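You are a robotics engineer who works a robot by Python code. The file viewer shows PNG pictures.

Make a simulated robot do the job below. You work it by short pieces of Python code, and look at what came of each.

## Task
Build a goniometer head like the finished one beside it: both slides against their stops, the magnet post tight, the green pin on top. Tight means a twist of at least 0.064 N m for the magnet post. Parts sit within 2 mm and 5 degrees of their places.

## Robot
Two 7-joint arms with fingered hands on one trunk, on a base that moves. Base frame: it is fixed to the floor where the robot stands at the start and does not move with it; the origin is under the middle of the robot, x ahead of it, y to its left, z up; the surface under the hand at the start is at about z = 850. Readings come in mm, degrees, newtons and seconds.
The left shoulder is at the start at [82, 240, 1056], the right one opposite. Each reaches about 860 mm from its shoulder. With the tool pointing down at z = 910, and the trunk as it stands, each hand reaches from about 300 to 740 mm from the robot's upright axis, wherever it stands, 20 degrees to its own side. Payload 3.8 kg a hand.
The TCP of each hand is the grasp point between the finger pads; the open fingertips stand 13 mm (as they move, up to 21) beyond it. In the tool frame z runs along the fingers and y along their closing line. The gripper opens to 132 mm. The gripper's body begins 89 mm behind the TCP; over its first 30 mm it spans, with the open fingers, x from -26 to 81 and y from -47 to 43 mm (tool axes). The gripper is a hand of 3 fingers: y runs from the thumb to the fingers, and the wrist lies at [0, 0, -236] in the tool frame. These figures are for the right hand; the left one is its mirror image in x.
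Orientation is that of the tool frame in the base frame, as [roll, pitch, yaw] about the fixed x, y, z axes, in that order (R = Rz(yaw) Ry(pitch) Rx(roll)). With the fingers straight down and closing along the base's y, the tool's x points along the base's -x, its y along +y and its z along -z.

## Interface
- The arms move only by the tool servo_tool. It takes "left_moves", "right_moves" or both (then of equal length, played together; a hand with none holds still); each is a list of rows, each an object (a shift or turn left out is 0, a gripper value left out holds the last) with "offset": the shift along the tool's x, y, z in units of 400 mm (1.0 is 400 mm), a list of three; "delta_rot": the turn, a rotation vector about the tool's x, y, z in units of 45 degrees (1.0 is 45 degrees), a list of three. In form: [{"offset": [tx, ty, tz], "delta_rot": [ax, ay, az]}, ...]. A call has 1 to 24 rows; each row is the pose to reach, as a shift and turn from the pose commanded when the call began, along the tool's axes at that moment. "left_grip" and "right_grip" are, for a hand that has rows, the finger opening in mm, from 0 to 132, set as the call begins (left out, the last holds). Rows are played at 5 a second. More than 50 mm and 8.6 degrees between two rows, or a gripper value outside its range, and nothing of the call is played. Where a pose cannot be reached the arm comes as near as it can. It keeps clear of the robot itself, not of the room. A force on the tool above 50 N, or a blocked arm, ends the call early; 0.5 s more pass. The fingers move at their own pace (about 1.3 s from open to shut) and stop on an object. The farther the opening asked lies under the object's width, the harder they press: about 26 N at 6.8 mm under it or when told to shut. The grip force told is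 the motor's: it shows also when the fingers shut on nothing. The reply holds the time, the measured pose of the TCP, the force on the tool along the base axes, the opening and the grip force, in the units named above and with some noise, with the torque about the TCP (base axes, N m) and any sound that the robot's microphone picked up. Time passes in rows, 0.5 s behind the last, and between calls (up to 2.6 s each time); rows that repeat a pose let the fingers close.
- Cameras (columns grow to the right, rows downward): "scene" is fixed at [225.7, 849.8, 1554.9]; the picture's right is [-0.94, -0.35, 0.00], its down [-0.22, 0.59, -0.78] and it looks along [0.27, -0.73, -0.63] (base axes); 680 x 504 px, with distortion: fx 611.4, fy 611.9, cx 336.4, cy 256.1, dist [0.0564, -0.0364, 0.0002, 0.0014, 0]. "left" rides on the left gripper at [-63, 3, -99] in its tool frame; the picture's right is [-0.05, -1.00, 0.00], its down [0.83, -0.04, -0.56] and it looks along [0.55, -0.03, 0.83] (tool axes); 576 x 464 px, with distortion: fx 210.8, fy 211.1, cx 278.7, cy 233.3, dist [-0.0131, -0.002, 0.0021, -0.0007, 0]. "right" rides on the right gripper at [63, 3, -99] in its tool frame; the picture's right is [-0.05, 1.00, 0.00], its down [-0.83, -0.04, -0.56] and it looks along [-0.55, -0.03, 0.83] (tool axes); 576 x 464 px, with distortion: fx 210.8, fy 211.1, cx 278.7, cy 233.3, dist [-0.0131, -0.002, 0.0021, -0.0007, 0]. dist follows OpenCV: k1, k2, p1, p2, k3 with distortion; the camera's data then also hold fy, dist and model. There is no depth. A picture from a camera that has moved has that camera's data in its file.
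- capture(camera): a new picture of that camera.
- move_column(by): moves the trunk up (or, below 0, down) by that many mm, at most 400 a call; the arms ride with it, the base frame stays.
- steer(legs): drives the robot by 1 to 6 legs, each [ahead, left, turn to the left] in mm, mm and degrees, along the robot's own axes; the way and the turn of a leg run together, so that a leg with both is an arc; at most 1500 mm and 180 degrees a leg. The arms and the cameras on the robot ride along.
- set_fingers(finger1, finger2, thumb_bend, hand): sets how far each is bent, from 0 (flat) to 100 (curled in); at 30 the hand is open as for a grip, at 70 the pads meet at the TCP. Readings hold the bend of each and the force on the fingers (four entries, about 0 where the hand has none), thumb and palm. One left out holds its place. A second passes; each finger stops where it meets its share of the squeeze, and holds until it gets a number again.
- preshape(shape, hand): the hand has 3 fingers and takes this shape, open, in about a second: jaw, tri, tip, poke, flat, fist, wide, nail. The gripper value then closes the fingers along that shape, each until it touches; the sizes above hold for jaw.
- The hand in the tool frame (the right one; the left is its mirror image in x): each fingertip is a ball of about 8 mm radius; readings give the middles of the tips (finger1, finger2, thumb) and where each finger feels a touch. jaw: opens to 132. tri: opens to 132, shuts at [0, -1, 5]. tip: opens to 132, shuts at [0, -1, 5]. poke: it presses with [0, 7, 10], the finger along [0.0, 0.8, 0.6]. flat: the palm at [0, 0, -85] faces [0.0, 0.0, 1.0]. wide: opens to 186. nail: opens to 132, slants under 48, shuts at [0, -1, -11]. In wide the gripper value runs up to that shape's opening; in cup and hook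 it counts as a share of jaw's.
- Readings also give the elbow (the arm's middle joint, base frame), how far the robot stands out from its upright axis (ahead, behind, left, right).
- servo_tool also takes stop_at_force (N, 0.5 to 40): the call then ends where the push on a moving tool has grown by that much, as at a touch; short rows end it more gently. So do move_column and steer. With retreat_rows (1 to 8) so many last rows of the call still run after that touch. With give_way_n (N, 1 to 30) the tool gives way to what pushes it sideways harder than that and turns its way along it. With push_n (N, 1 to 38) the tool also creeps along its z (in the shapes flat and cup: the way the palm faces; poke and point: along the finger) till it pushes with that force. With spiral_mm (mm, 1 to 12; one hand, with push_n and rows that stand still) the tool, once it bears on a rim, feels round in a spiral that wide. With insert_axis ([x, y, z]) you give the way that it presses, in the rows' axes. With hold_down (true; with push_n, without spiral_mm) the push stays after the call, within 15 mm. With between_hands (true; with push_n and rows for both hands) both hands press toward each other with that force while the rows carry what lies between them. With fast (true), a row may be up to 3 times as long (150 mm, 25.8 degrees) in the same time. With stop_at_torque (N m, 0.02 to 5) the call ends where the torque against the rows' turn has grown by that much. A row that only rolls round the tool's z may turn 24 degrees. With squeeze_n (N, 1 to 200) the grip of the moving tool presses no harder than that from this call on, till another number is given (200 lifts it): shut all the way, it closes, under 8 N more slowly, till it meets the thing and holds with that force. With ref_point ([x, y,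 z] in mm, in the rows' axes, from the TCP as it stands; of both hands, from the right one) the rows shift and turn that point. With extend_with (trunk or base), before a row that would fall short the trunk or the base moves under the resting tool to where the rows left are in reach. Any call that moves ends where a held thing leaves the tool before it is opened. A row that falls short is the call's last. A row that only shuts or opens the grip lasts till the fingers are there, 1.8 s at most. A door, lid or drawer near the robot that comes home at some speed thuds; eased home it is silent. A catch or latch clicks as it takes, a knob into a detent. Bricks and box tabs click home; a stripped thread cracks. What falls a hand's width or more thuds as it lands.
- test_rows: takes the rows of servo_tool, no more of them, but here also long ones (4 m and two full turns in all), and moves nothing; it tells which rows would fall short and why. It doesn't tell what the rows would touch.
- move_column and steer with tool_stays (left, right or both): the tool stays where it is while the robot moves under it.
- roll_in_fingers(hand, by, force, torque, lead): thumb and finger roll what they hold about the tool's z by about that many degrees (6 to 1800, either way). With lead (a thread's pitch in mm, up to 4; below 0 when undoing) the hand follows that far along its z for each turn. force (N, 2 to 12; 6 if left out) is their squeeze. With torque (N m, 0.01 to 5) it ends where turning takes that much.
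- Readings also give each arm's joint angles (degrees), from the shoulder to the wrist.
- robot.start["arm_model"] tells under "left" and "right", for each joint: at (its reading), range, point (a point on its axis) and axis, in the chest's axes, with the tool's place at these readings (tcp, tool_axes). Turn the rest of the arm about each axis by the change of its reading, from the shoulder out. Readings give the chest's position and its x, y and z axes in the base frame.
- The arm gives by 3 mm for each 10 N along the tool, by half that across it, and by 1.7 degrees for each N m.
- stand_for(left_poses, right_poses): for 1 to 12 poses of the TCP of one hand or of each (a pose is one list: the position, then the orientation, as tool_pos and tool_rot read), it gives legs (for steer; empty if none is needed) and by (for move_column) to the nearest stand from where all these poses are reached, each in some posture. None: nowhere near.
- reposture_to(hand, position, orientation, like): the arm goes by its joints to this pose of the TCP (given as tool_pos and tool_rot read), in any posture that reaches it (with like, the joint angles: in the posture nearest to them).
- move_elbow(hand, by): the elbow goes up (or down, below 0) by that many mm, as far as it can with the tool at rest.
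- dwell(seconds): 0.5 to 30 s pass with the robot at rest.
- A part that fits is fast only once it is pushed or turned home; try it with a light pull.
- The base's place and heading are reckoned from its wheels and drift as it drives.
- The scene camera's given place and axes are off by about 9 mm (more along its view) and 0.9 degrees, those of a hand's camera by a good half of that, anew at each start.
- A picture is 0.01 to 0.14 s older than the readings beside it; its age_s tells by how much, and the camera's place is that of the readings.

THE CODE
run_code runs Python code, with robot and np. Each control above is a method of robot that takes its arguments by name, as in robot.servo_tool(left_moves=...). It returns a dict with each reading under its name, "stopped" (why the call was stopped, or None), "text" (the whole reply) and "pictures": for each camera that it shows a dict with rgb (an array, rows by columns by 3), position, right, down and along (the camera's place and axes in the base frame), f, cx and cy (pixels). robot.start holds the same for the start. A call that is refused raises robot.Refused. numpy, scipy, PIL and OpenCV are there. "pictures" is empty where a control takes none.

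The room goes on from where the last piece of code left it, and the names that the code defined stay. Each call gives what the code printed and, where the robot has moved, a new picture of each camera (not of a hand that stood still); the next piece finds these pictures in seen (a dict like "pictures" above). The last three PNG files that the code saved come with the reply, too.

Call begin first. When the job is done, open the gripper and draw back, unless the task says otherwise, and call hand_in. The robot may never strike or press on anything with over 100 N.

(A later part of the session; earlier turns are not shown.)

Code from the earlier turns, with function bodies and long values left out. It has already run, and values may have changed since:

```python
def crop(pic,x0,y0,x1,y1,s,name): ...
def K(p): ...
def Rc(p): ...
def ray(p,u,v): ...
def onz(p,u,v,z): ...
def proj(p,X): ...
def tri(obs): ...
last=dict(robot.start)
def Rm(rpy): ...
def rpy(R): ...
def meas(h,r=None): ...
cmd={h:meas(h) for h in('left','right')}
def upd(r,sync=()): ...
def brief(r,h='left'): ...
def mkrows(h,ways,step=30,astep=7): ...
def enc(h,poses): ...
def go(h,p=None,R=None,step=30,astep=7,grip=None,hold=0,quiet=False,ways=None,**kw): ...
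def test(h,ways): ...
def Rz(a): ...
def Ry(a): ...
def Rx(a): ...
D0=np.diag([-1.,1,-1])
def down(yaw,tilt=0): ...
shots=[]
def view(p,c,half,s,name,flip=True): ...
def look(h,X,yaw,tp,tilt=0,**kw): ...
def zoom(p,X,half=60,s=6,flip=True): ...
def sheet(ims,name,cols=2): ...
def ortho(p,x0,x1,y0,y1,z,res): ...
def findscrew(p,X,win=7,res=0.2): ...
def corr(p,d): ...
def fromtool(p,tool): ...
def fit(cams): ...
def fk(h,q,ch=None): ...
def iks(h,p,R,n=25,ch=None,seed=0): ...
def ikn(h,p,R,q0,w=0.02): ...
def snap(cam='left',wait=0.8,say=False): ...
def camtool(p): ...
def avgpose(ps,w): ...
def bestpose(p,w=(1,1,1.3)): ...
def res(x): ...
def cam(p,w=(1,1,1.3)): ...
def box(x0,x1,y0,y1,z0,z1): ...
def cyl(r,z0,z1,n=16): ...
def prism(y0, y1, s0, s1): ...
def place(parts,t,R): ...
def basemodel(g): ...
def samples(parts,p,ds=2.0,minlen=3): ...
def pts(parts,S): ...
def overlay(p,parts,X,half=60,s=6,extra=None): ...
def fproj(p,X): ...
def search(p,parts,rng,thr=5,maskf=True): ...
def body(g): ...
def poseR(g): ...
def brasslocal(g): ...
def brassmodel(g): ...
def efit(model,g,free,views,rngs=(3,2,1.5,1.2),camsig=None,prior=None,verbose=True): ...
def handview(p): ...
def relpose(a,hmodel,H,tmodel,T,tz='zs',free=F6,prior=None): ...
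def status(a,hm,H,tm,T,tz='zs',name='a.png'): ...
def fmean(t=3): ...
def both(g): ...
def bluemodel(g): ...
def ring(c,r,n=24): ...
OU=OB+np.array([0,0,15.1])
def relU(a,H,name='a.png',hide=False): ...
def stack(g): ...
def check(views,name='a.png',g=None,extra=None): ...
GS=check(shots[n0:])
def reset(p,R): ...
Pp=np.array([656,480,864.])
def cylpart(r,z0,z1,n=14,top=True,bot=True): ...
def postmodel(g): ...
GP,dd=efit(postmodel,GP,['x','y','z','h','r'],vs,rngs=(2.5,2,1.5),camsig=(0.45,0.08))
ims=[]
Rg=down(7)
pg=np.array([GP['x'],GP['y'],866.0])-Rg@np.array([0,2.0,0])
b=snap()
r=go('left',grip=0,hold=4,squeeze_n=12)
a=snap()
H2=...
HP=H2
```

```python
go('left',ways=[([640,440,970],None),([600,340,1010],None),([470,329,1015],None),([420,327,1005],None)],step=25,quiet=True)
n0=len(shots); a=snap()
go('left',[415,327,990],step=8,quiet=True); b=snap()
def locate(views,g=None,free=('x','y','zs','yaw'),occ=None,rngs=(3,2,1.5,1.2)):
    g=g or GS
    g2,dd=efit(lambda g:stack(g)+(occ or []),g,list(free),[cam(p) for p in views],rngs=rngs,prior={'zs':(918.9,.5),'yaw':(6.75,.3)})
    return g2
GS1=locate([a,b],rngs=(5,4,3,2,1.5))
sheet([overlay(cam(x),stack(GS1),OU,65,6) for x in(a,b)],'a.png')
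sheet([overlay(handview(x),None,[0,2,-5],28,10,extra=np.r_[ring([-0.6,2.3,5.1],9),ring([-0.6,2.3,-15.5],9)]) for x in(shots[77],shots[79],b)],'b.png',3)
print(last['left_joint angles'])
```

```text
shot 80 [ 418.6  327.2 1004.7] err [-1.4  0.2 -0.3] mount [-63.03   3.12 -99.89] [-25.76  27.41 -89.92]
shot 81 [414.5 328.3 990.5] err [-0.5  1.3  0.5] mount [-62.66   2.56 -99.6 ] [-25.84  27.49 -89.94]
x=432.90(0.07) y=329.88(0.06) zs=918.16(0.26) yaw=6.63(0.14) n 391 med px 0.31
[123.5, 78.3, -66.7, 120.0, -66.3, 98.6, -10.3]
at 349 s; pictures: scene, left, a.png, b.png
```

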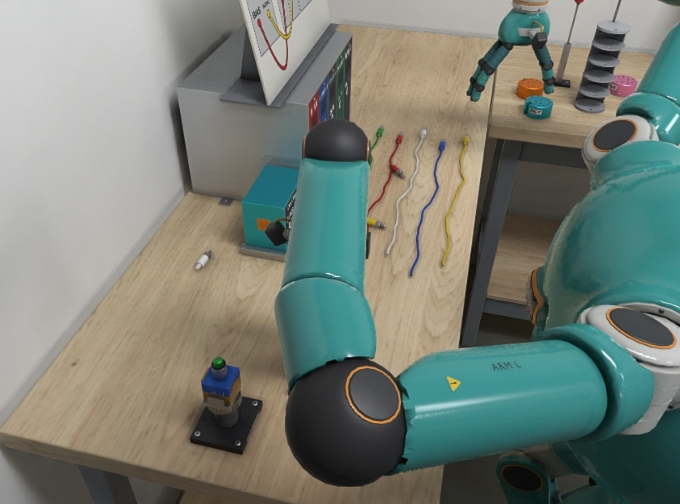

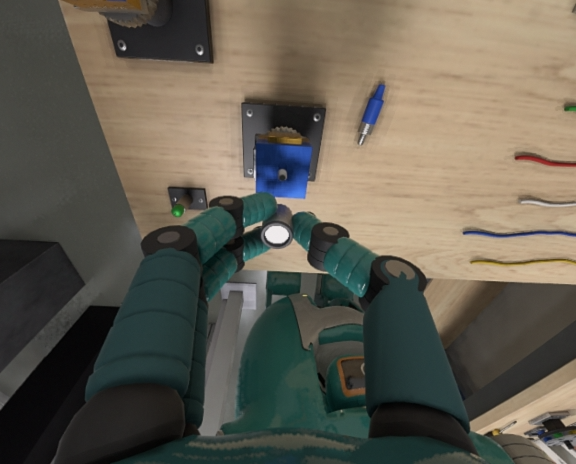

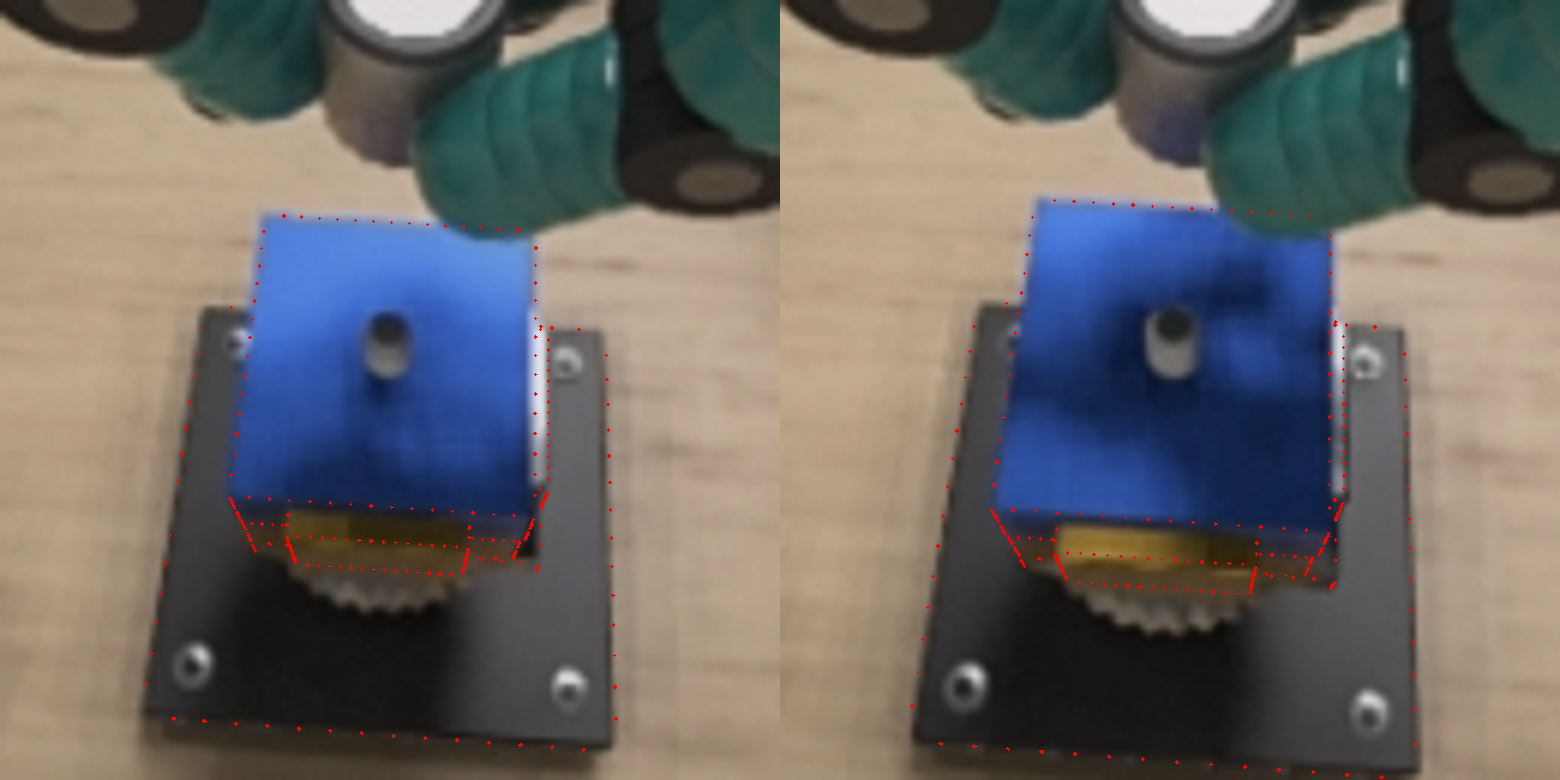

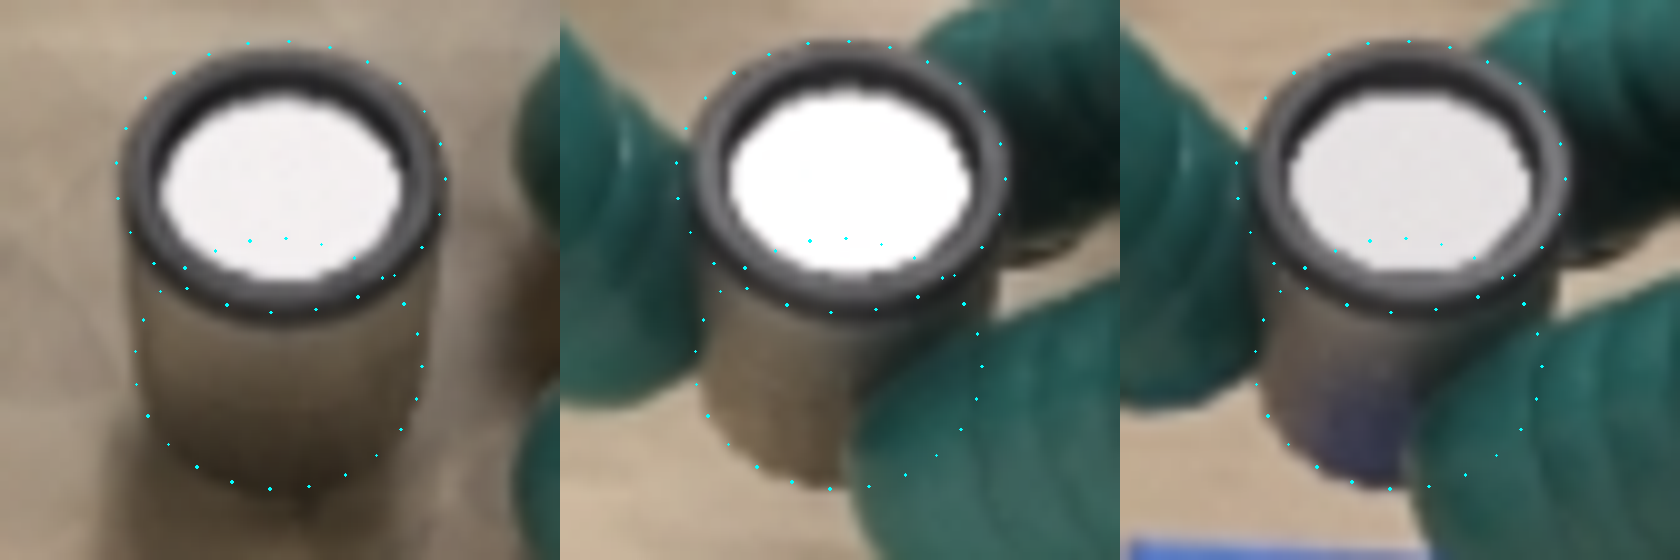

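```python
hp=np.array([-0.6,2.55,-15.7])
def studpos(g): return np.array([g['x'],g['y'],g['zs']])+Rz(g['yaw'])@np.array([g['ux'],g['uy'],g['uz']+14.7])
St=studpos(GS1); print(St)
def postocc(a):
    tp,tR=bestpose(a); return [(cyl(9.3,0,21)+tp+tR@D0.T@hp,[])]
def postrel(a,name='a.png',free=('x','y','zs','yaw')):
    g=locate([a],GS1,free,occ=postocc(a),rngs=(2.5,1.5,1.2)); tp,tR=bestpose(a); c=tp+tR@D0.T@hp
    print('post bottom rel. stud foot',c-studpos(g))
    sheet([overlay(cam(a),stack(g)+postocc(a),St,60,7,extra=ring(c,9)),overlay(cam(a),None,St,60,7)],name)
    return c-studpos(g),g
pt=St+[0,0,12]-Rz(7)@hp
go('left',pt+[0,0,8],step=8,quiet=True); go('left',pt,step=3,stop_at_force=3); a=snap()
rel,g=postrel(a); F0,T0=fmean(2)
```

```text
[433.09 330.16 948.03]
t 351.2 stop None pos [434.7, 327.8, 976.4] rot [179.9, 0.0, -173.0] F [-0.1, 0.1, -1.0] T [-0.03, 0.02, 0.0] open 8.0 gf 11.5 q [121.3, 76.8, -67.6, 117.3, -69.4, 97.7, -12.6]
   > left joints allow a turn about the tool's z of: [160.0, -190.0]
shot 82 [434.6 327.8 976.5] err [0.6  0.1  0.77] mount [-62.07   2.73 -98.2 ] [-25.88  27.41 -89.98]
x=433.21(0.11) y=329.58(0.07) zs=918.64(0.31) yaw=6.74(0.19) n 168 med px 0.26
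post bottom rel. stud foot [-0.17  0.14 11.69]
mean F [-0.7  0.4 -1. ] T [0.   0.01 0.01] pos [434.5, 327.8, 976.5] [179.9, 0.0, -173.0]
at 354 s; pictures: scene, left, a.png
```

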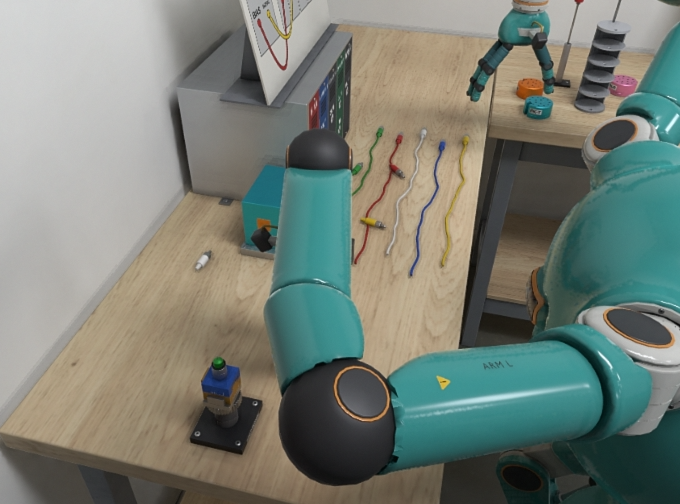

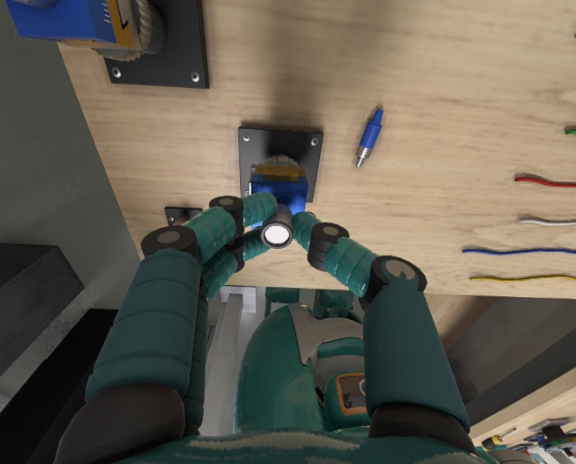

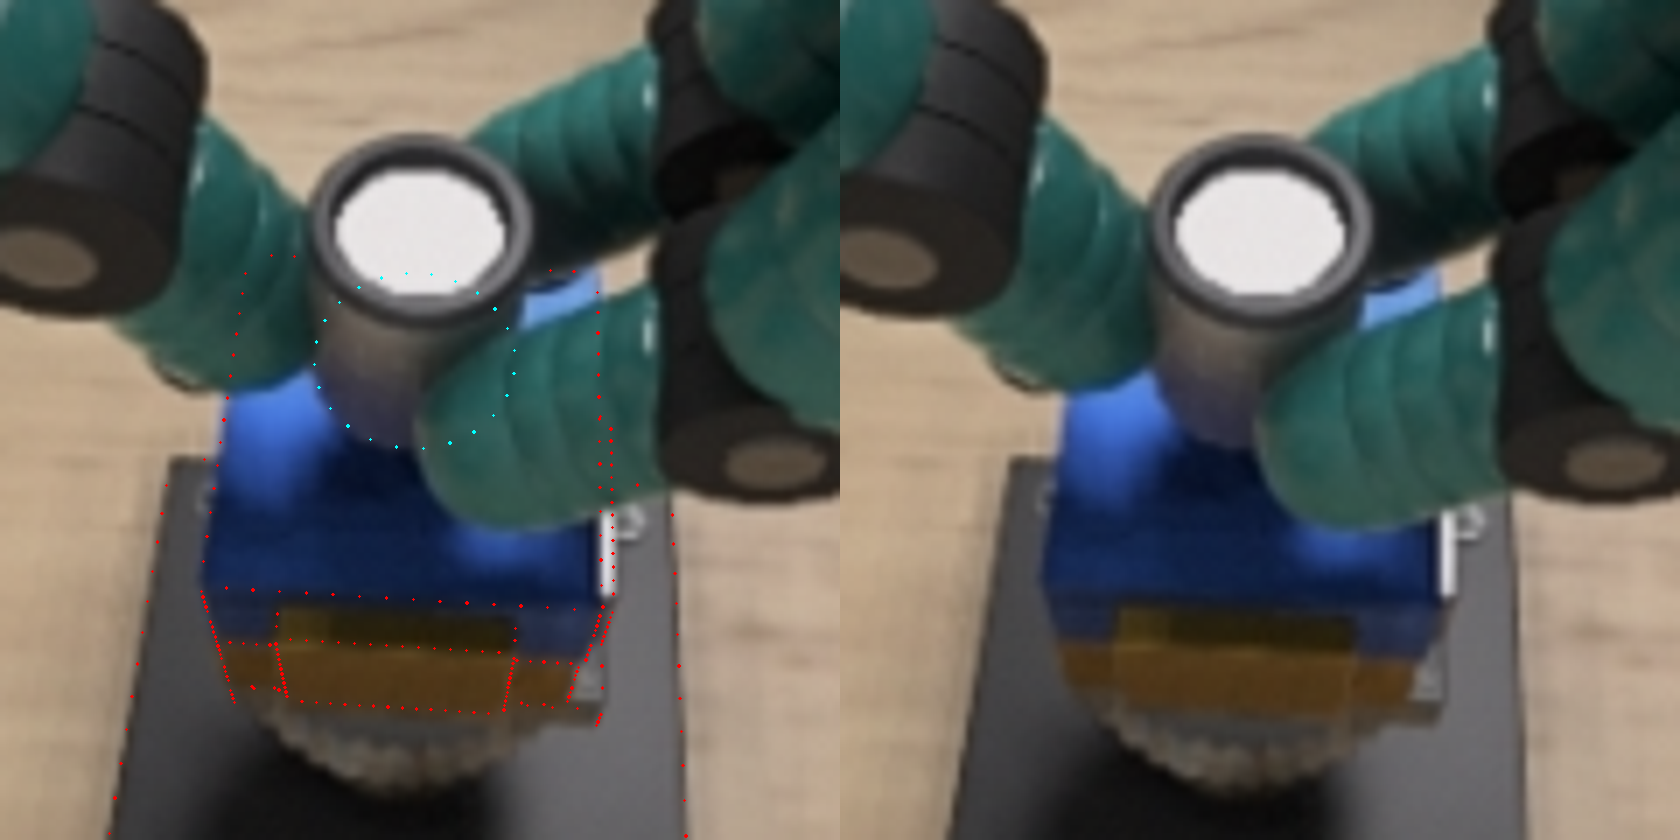

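```python
p0=cmd['left'][0].copy()
for dz in np.arange(1,13,1.0):
    r=go('left',p0-[0,0,dz],quiet=True,stop_at_force=5); print(dz,end=' '); F,T=fmean(0.8)
    if r['stopped'] or F[2]-F0[2]>2.5: break
a=snap(); rel,g=postrel(a)
```

```text
1.0 mean F [ 0.5 -0.4 -0.3] T [-0.01  0.02  0.03] pos [433.7, 327.9, 973.8] [179.9, 0.0, -173.0]
2.0 mean F [-0.3  0.  -0.8] T [ 0.   -0.02  0.  ] pos [433.7, 327.9, 973.9] [179.9, 0.0, -173.0]
3.0 mean F [ 0.3 -0.6 -0.4] T [ 0.    0.03 -0.02] pos [434.2, 327.6, 971.6] [179.9, 0.0, -173.0]
4.0 mean F [-0.1 -0.3  0.2] T [0.01 0.   0.02] pos [434.3, 327.5, 971.9] [179.9, 0.0, -173.0]
5.0 mean F [-0.1 -0.1 -0.6] T [ 0.03 -0.01  0.01] pos [433.9, 328.5, 970.6] [179.9, 0.0, -173.0]
6.0 mean F [-0.6  0.1 -0.8] T [ 0.01  0.   -0.02] pos [433.9, 327.4, 971.1] [179.9, 0.0, -173.0]
7.0 mean F [-0.9 -0.6  0.2] T [0. 0. 0.] pos [434.6, 327.7, 968.4] [179.9, 0.0, -173.0]
8.0 mean F [-0.7 -0.9  1.5] T [0.04 0.01 0.05] pos [432.9, 328.3, 968.4] [179.9, 0.0, -173.0]
9.0 mean F [-0.4  0.2  2. ] T [ 0.01 -0.02  0.01] pos [432.8, 328.2, 968.0] [179.9, 0.0, -173.0]
shot 83 [432.8 328.2 968. ] err [-1.2   0.5   1.27] mount [-62.69   2.85 -99.6 ] [-25.94  27.38 -89.99]
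x=432.72(0.11) y=330.20(0.07) zs=918.78(0.32) yaw=6.68(0.19) n 178 med px 0.27
post bottom rel. stud foot [-0.6  -0.13  3.29]
at 367 s; pictures: scene, left, a.png
```

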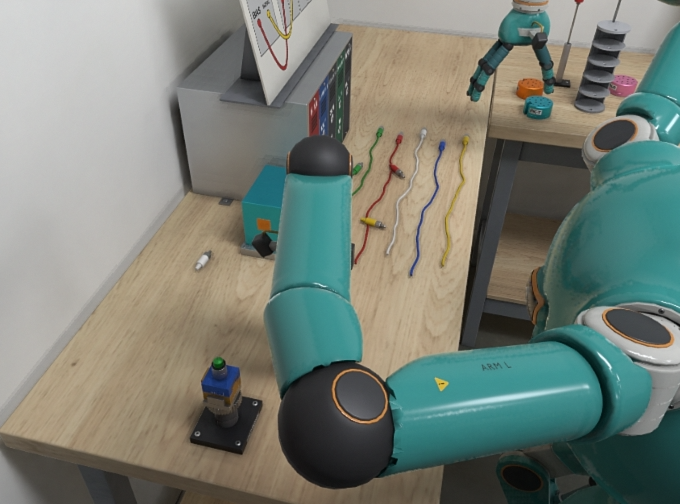

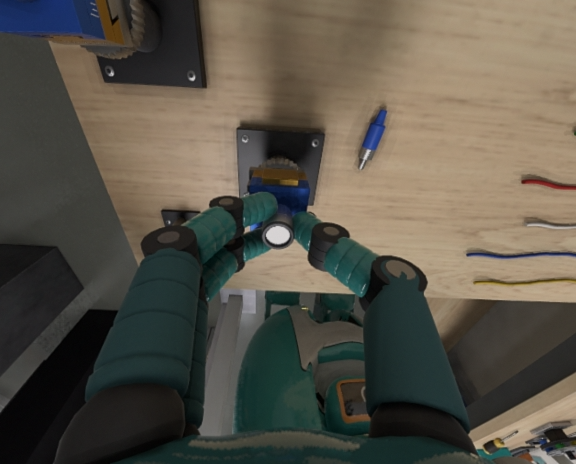

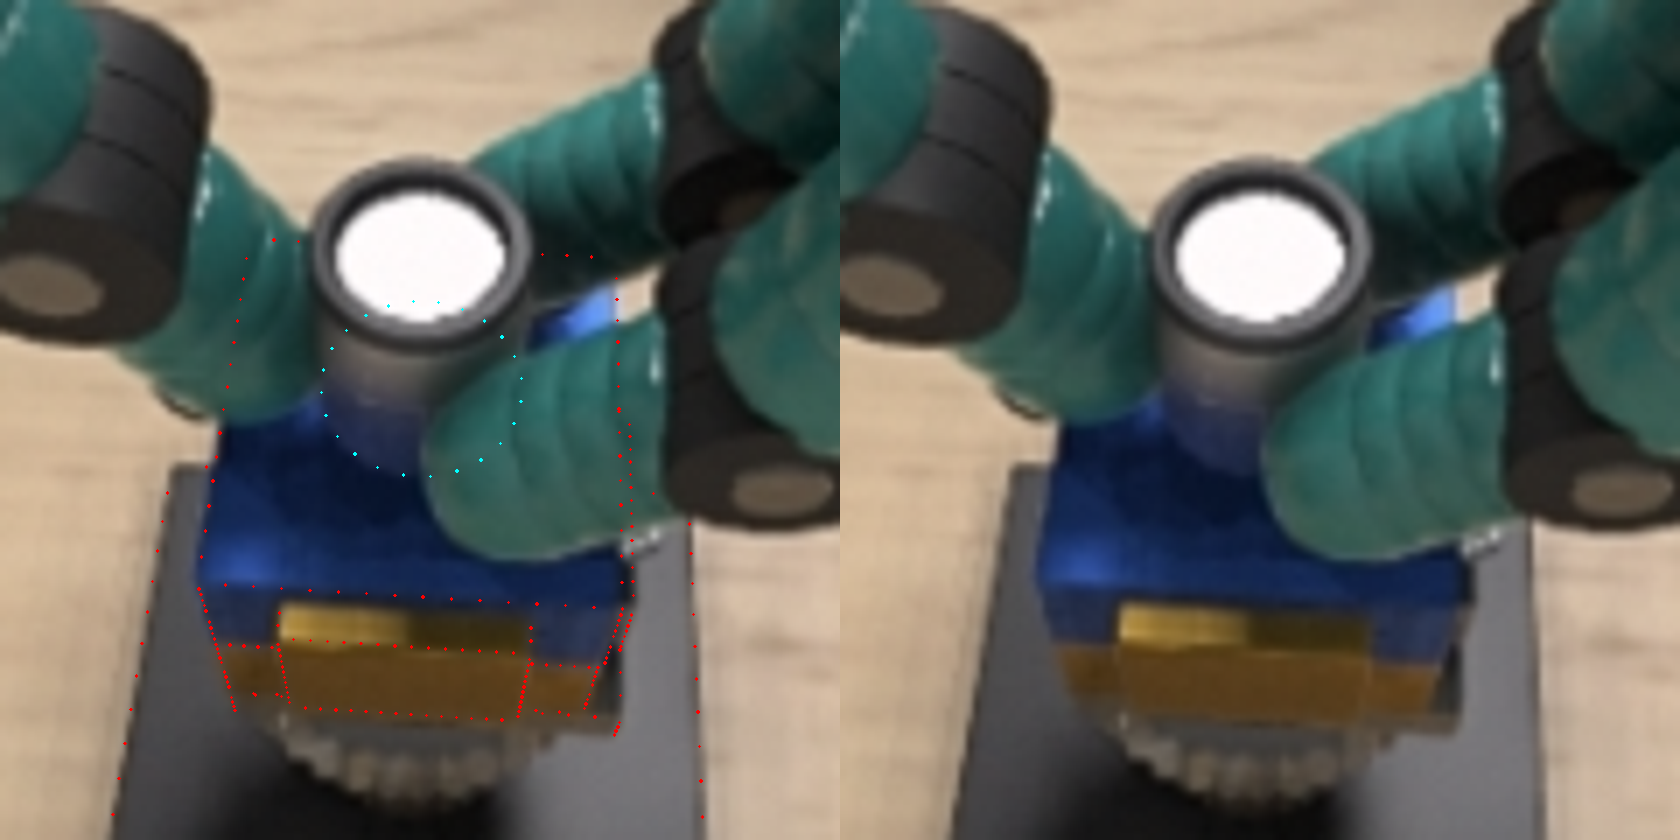

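```python
AX=cmd['left'][0]+Rz(7)@hp+[0.3,0.1,0]; print(AX); yawc=7.0; zt=cmd['left'][0][2]+0.3
def at(yaw,z): 
    p=AX-Rz(yaw)@hp; p[2]=z; return (p,down(yaw))
def turn(to,z1=None,da=7.5,**kw):
    global yawc,zt
    z1=zt if z1 is None else z1
    n=int(np.ceil(abs(to-yawc)/da)); ways=[at(yawc+(to-yawc)*i/n,zt+(z1-zt)*i/n) for i in range(1,n+1)]
    r=go('left',ways=ways,astep=8.4,quiet=True,**kw)
    if not r['stopped']: yawc,zt=to,z1
    ex=[l for l in r['text'].split('\n') if not l.startswith(('left_','right_','time','trunk','robot x','stands','chest','left joints'))]
    print('yaw',yawc,'z',round(zt,2),'pos',r['left_tool_pos'],'F',r['left_wrist_force'],'T',r['left_torque'],'open',r['left_opening'],'gf',r['left_finger_force'],'q7',r['left_joint angles'][6],ex)
    return r
def avg(n=8):
    L=[]
    for i in range(n):
        r=upd(robot.dwell(seconds=0.5)); L.append(r['left_wrist_force']+r['left_torque'])
    L=np.array(L); m=L.mean(0); print('avgF',m[:3],'avgT',m[3:].round(3).tolist(),'+-',(L.std(0)[5]/np.sqrt(n)).round(3)); return L
go('left',grip=0,hold=3,squeeze_n=6,quiet=True)
for y in(50,95,140,182):
    r=turn(y)
    if r['stopped'] or np.linalg.norm(r['left_wrist_force'])>8: break
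avg(); a=snap(); rel,g=postrel(a)
```

```text
[433.39 330.26 951.03]
yaw 50 z 967.03 pos [436.0, 329.6, 968.3] F [0.7, 0.4, 0.6] T [0.02, 0.04, -0.05] open 8.0 gf 5.8 q7 29.2 []
yaw 95 z 967.03 pos [434.8, 332.3, 967.0] F [-0.6, 1.6, 0.9] T [0.0, 0.03, -0.08] open 8.9 gf 6.2 q7 73.2 []
yaw 140 z 967.03 pos [432.0, 332.0, 967.1] F [-1.8, 2.4, 0.3] T [-0.01, -0.01, -0.06] open 7.8 gf 6.1 q7 118.0 []
yaw 182 z 967.03 pos [430.6, 333.5, 967.4] F [-4.4, 0.7, -0.6] T [0.01, -0.01, -0.1] open 8.6 gf 6.2 q7 159.6 []
avgF [-4.83  1.02  0.04] avgT [-0.004, 0.028, -0.131] +- 0.006
shot 84 [430.9 333.5 967.6] err [-1.8   0.71  0.57] mount [-63.6    4.92 -99.21] [-25.74  27.41 -90.15]
x=432.74(0.11) y=329.99(0.09) zs=919.61(0.32) yaw=6.71(0.19) n 173 med px 0.3
post bottom rel. stud foot [-0.9   0.03  2.16]
at 379 s; pictures: scene, left, a.png
```

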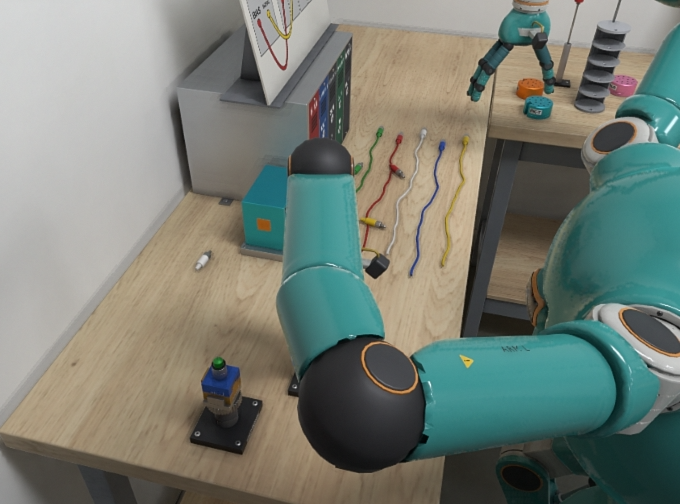

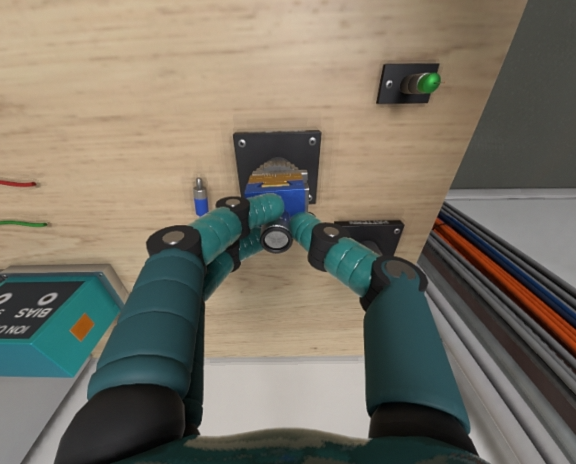

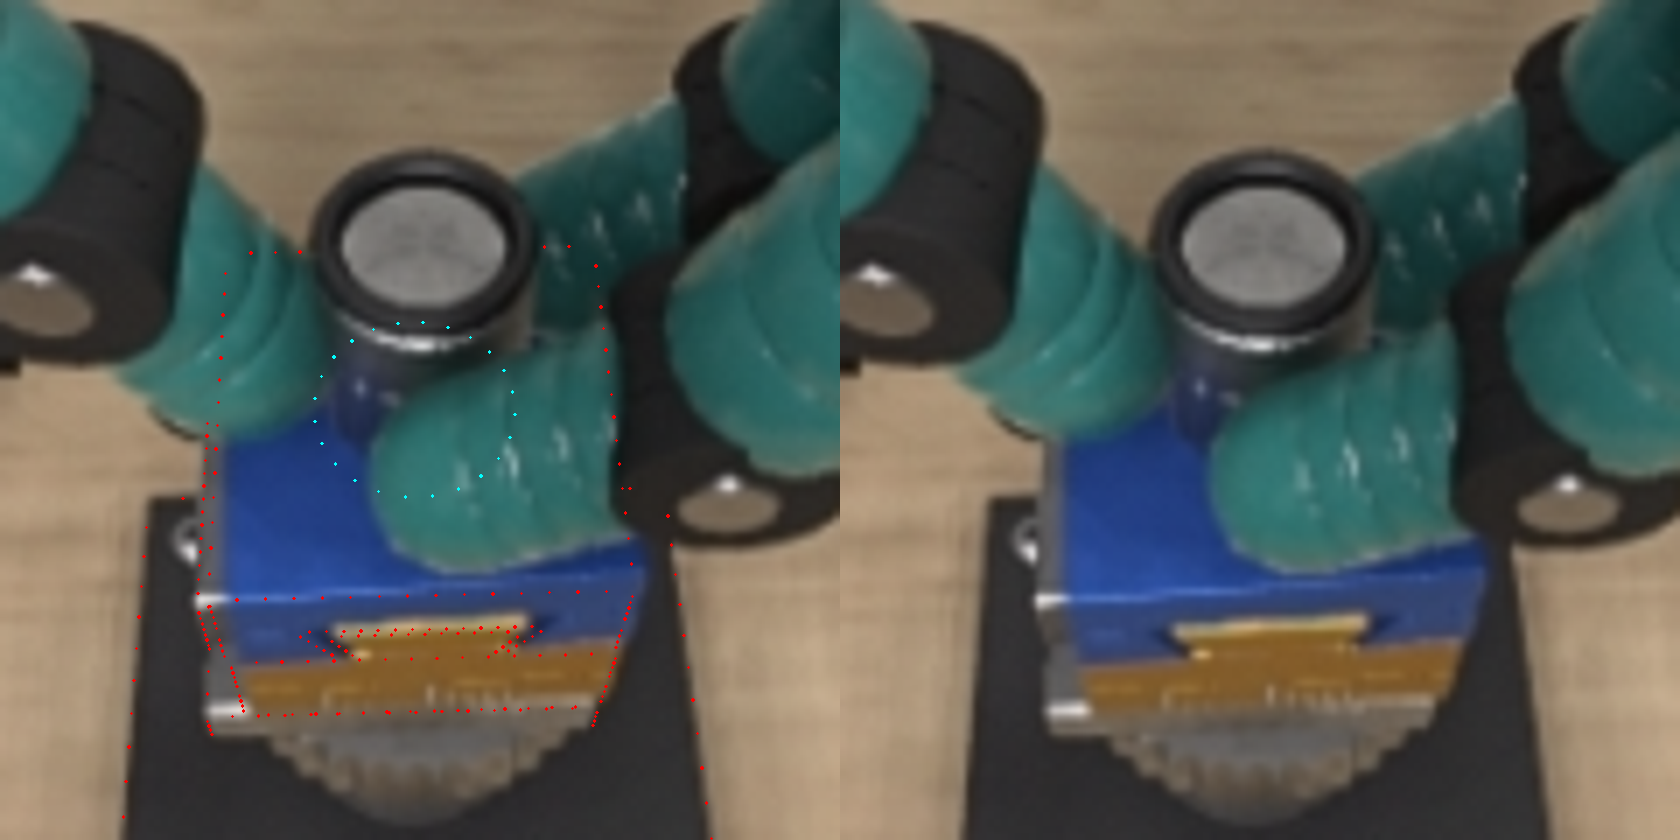

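```python
print(last['left_fingertips'],last['left_finger forces'])
for y in(167,150,130,105):
    r=turn(y,da=5); L=avg(4); print(last['left_fingertips'],last['left_finger forces'])
    if r['stopped'] or np.linalg.norm(L.mean(0)[:3])>8 or L.mean(0)[5]>0.06: break
a=snap(); rel,g=postrel(a)
```

```text
[[-11.4, 7.5, 4.1], [12.2, 15.6, 5.6], [-0.3, -12.0, 3.0]] [6.3, 5.7, 0.0, 0.0, 5.0, 0.0]
yaw 167 z 967.03 pos [431.9, 332.8, 967.9] F [-2.0, 0.0, 1.2] T [-0.05, 0.08, 0.02] open 8.4 gf 6.2 q7 144.6 []
avgF [-2.55  0.15  0.8 ] avgT [-0.012, 0.012, 0.008] +- 0.007
[[-12.3, 8.4, 4.6], [12.2, 15.6, 5.6], [-0.2, -12.4, 3.8]] [4.4, 7.1, 0.1, 0.1, 4.6, 0.0]
yaw 150 z 967.03 pos [434.8, 333.2, 967.7] F [-0.8, 1.0, -0.1] T [0.0, 0.04, 0.0] open 8.5 gf 3.9 q7 127.5 []
avgF [-1.65 -0.82  0.75] avgT [0.0, 0.005, 0.018] +- 0.002
[[-11.8, 9.9, 5.3], [11.9, 14.7, 6.0], [0.6, -13.2, 3.8]] [4.2, 6.2, 0.0, 0.0, 2.8, 0.0]
yaw 130 z 967.03 pos [432.8, 332.5, 966.5] F [0.4, -1.0, 0.7] T [0.0, 0.03, 0.02] open 8.1 gf 4.0 q7 107.9 []
avgF [ 0.   -0.43  0.12] avgT [-0.01, -0.008, 0.015] +- 0.006
[[-11.8, 9.9, 5.3], [11.9, 14.7, 6.0], [0.6, -13.2, 3.8]] [3.1, 6.3, 0.0, 0.0, 3.4, 0.1]
yaw 105 z 967.03 pos [435.3, 332.3, 968.2] F [-0.1, 0.1, -0.2] T [-0.02, 0.0, -0.01] open 8.1 gf 3.9 q7 83.1 []
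avgF [ 0.15 -0.48  0.  ] avgT [0.008, 0.002, 0.008] +- 0.015
[[-11.8, 9.9, 5.3], [11.9, 14.7, 6.0], [0.6, -13.2, 3.8]] [2.9, 6.1, 0.0, 0.0, 3.7, 0.1]
shot 85 [435.3 332.3 968.3] err [-0.4   0.8   1.27] mount [-61.93   3.78 -98.58] [-25.92  27.38 -90.05]
x=433.48(0.10) y=330.41(0.12) zs=919.87(0.35) yaw=6.87(0.21) n 158 med px 0.28
post bottom rel. stud foot [-0.62 -0.26  2.19]
at 393 s; pictures: scene, left, a.png
```

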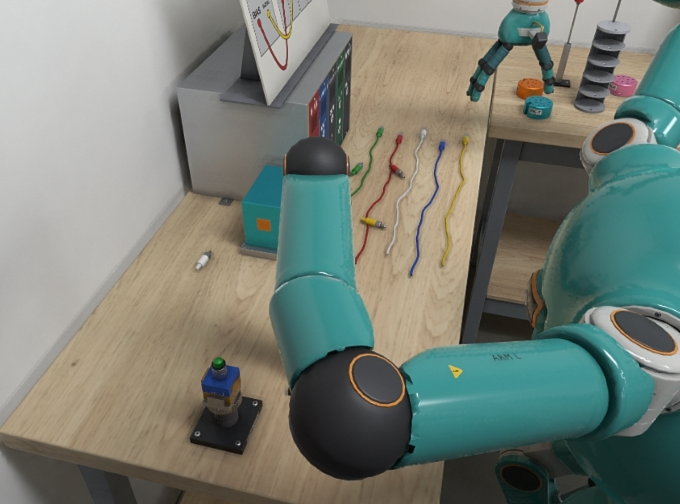

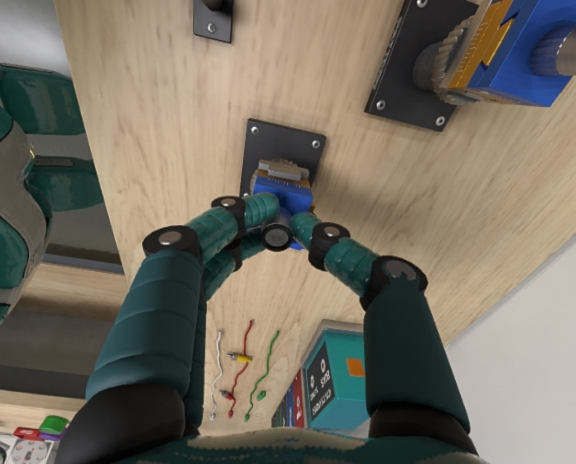

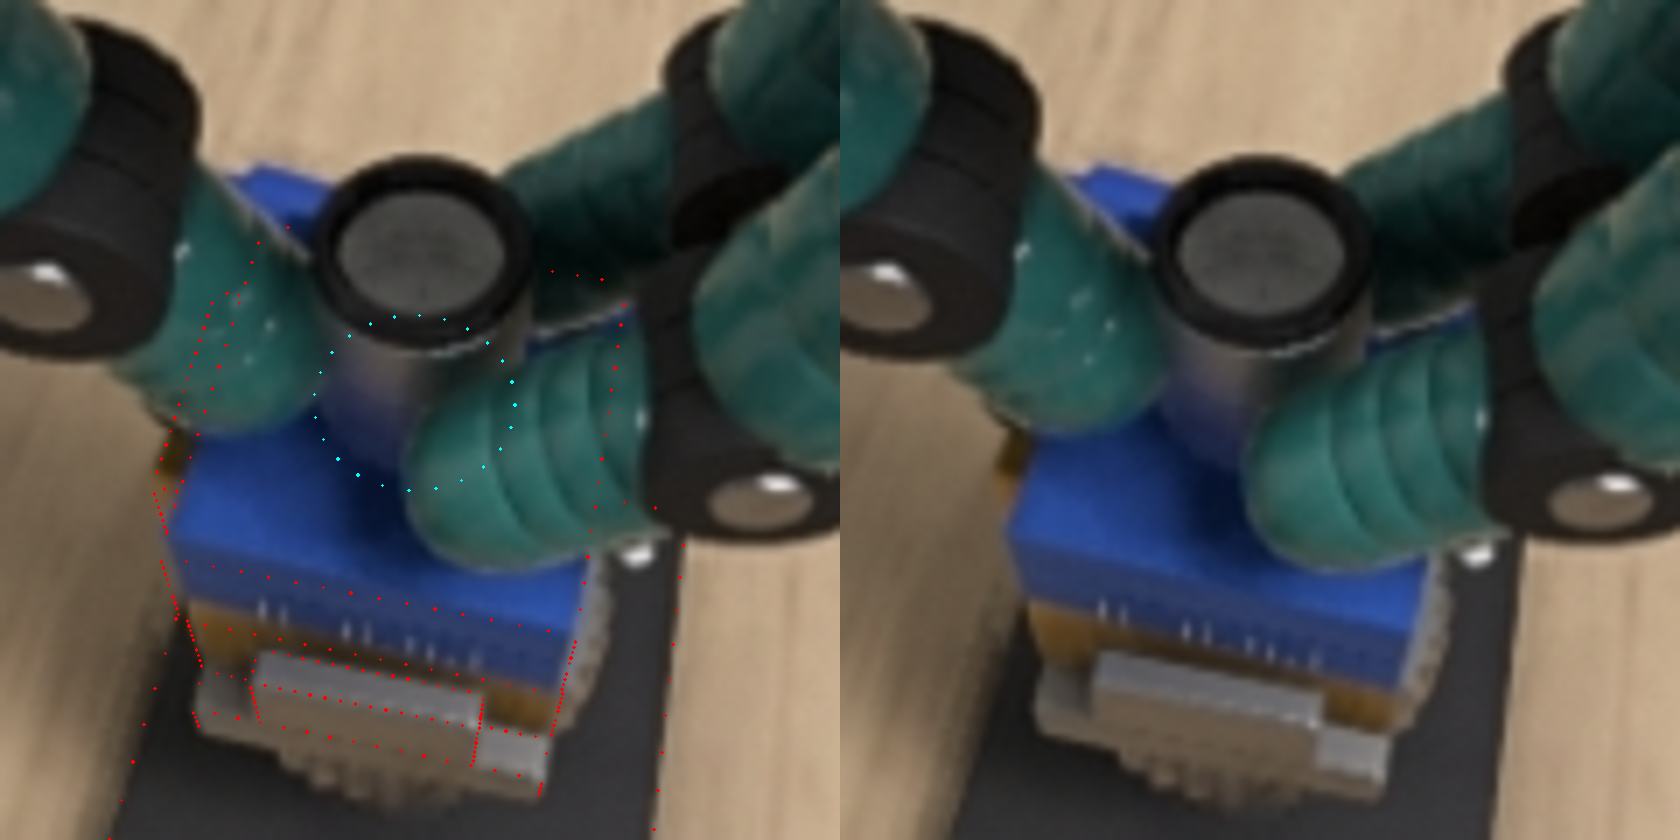

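```python
for y in(65,25,-15,-55,-95,-135):
    r=turn(y,zt-0.25,da=6); L=avg(3); m=L.mean(0)
    if r['stopped'] or np.linalg.norm(m[:3])>7 or m[5]>0.055: break
    if m[2]<-1.0: zt-=0.3
print(last['left_fingertips'],last['left_finger forces'])
a=snap(); rel,g=postrel(a)
```

```text
yaw 65 z 966.78 pos [435.6, 329.4, 967.3] F [1.6, -0.3, -0.1] T [-0.01, 0.02, 0.02] open 8.4 gf 3.8 q7 43.9 []
avgF [ 0.23 -0.37  0.03] avgT [-0.003, -0.013, 0.023] +- 0.007
yaw 25 z 966.53 pos [435.2, 327.7, 967.2] F [-0.6, -1.0, 0.0] T [0.0, 0.03, -0.02] open 8.4 gf 3.8 q7 4.7 []
avgF [-0.13 -0.63  0.53] avgT [-0.013, 0.0, 0.023] +- 0.003
yaw -15 z 966.28 pos [433.8, 327.0, 966.8] F [0.2, -1.1, -0.7] T [0.01, -0.02, 0.02] open 9.1 gf 4.1 q7 -33.8 []
avgF [-0.07 -1.2   0.1 ] avgT [-0.027, 0.003, 0.023] +- 0.01
yaw -55 z 966.03 pos [431.7, 328.6, 964.7] F [0.2, -1.1, -0.6] T [-0.03, 0.02, 0.04] open 9.2 gf 3.6 q7 -73.5 []
avgF [-0.4  -0.97 -0.37] avgT [-0.003, 0.0, -0.013] +- 0.005
yaw -95 z 965.78 pos [430.4, 330.2, 966.1] F [-0.7, -2.0, 1.7] T [-0.01, 0.0, 0.03] open 8.2 gf 4.5 q7 -112.7 []
avgF [ 0.23 -1.37  1.07] avgT [-0.003, 0.023, -0.003] +- 0.017
yaw -135 z 965.53 pos [430.9, 331.1, 965.8] F [-1.5, -1.0, 0.8] T [0.0, 0.02, 0.0] open 8.9 gf 4.5 q7 -153.1 []
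avgF [-2.27 -1.2   0.83] avgT [-0.01, 0.003, 0.01] +- 0.005
[[-12.1, 10.7, 5.7], [12.5, 12.1, 5.5], [0.3, -12.7, 3.8]] [3.9, 5.0, 0.1, 0.1, 6.3, 0.1]
shot 86 [431.  331.2 965.9] err [-0.16 -0.44  0.37] mount [-63.24   3.89 -99.46] [-25.95  27.37 -89.94]
x=432.72(0.07) y=329.70(0.08) zs=918.76(0.31) yaw=6.81(0.14) n 246 med px 0.24
post bottom rel. stud foot [ 0.44 -0.25  1.52]
at 413 s; pictures: scene, left, a.png
```

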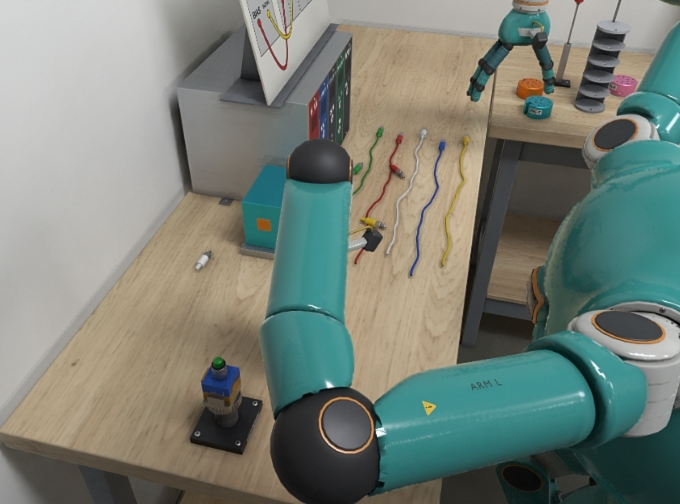

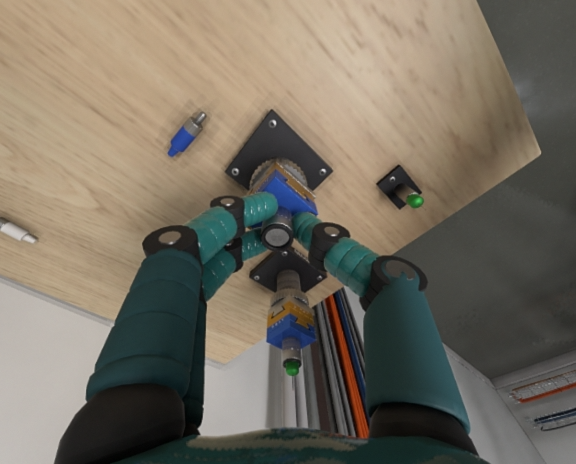

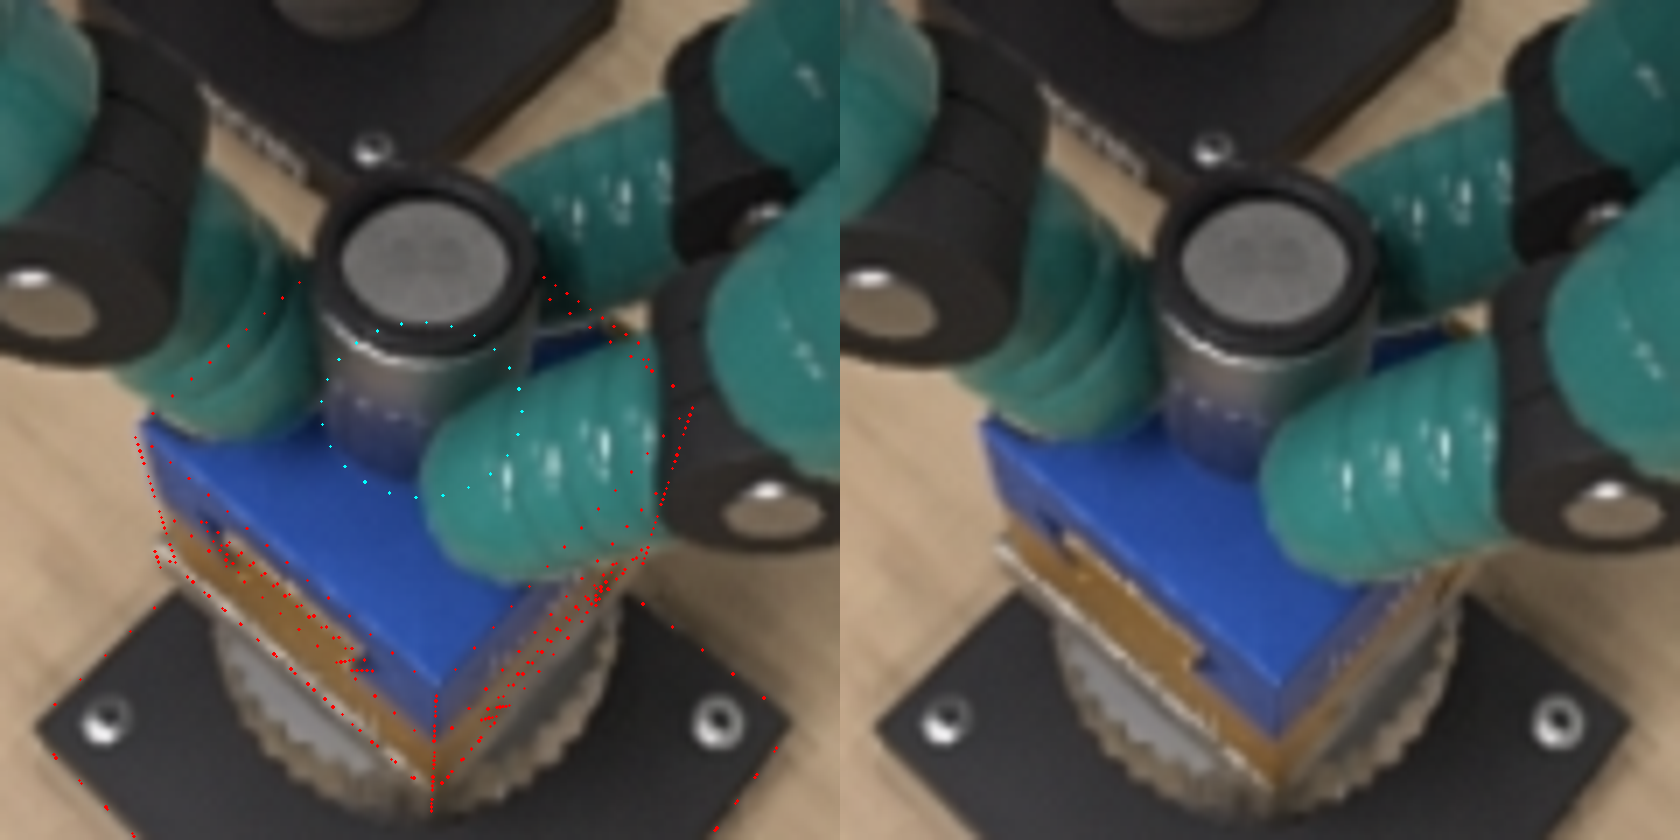

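```python
def full(g):
    o=np.array([g['x'],g['y'],g['zs']])+Rz(g['yaw'])@np.array([g['ux']+g['px_'],g['uy']+g['py_'],g['uz']+14.7+g['gap']])
    gp=dict(GP); gp.update(x=o[0],y=o[1],z=o[2],r=9.0); return stack(g)+postmodel(gp)
GF=dict(GS1); GF.update(px_=0,py_=0,gap=2.5,x=433.0,y=329.9,zs=918.7,yaw=6.75)
def checkfull(views,name='a.png',free=('by','ux','uy','gap'),rngs=(2.5,1.5,1.2)):
    vs=[cam(p) for p in views]
    g2,dd=efit(full,GF,list(free),vs,rngs=rngs,camsig=(0.5,0.1))
    sheet([overlay(corr(v,d),full(g2),St,48,5) for v,d in zip(vs,dd)],name,min(4,len(vs))); return g2
go('left',grip=50,hold=4,quiet=True)
n0=len(shots)
for y in(-83,7,97,182):
    turn(y,da=8); snap()
GF=checkfull(shots[n0:])
```

```text
yaw -83 z 965.53 pos [430.5, 329.8, 966.1] F [0.2, -0.8, 0.0] T [-0.04, 0.01, 0.01] open 49.3 gf 0.1 q7 -101.0 []
shot 87 [430.3 329.9 966.2] err [-0.63  0.55  0.67] mount [-63.85   3.53 -98.78] [-25.84  27.37 -90.1 ]
yaw 7 z 965.53 pos [433.5, 328.1, 965.5] F [0.0, -0.2, 0.1] T [0.02, -0.02, 0.01] open 49.3 gf 0.1 q7 -12.5 []
shot 88 [433.5 328.1 965.6] err [-0.8   0.3   0.07] mount [-61.84   2.33 -99.8 ] [-25.92  27.37 -89.97]
yaw 97 z 965.53 pos [434.2, 330.8, 964.9] F [0.1, -0.5, -0.5] T [0.0, 0.02, -0.02] open 49.3 gf 0.1 q7 75.9 []
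shot 89 [434.1 331.  965.1] err [-1.75 -0.16 -0.43] mount [-62.58   2.36 -99.21] [-25.9   27.2  -89.96]
yaw 182 z 965.53 pos [432.7, 332.4, 965.1] F [-0.3, 0.4, 0.4] T [-0.05, 0.0, 0.01] open 49.3 gf 0.1 q7 159.7 []
shot 90 [432.9 332.5 965.1] err [ 0.2  -0.29 -0.43] mount [-62.54   4.39 -99.4 ] [-25.99  27.3  -90.03]
by=-0.18(0.08) ux=-0.01(0.06) uy=0.19(0.07) gap=3.24(0.12) n 1017 med px 0.24
at 428 s; pictures: scene, left, a.png
```

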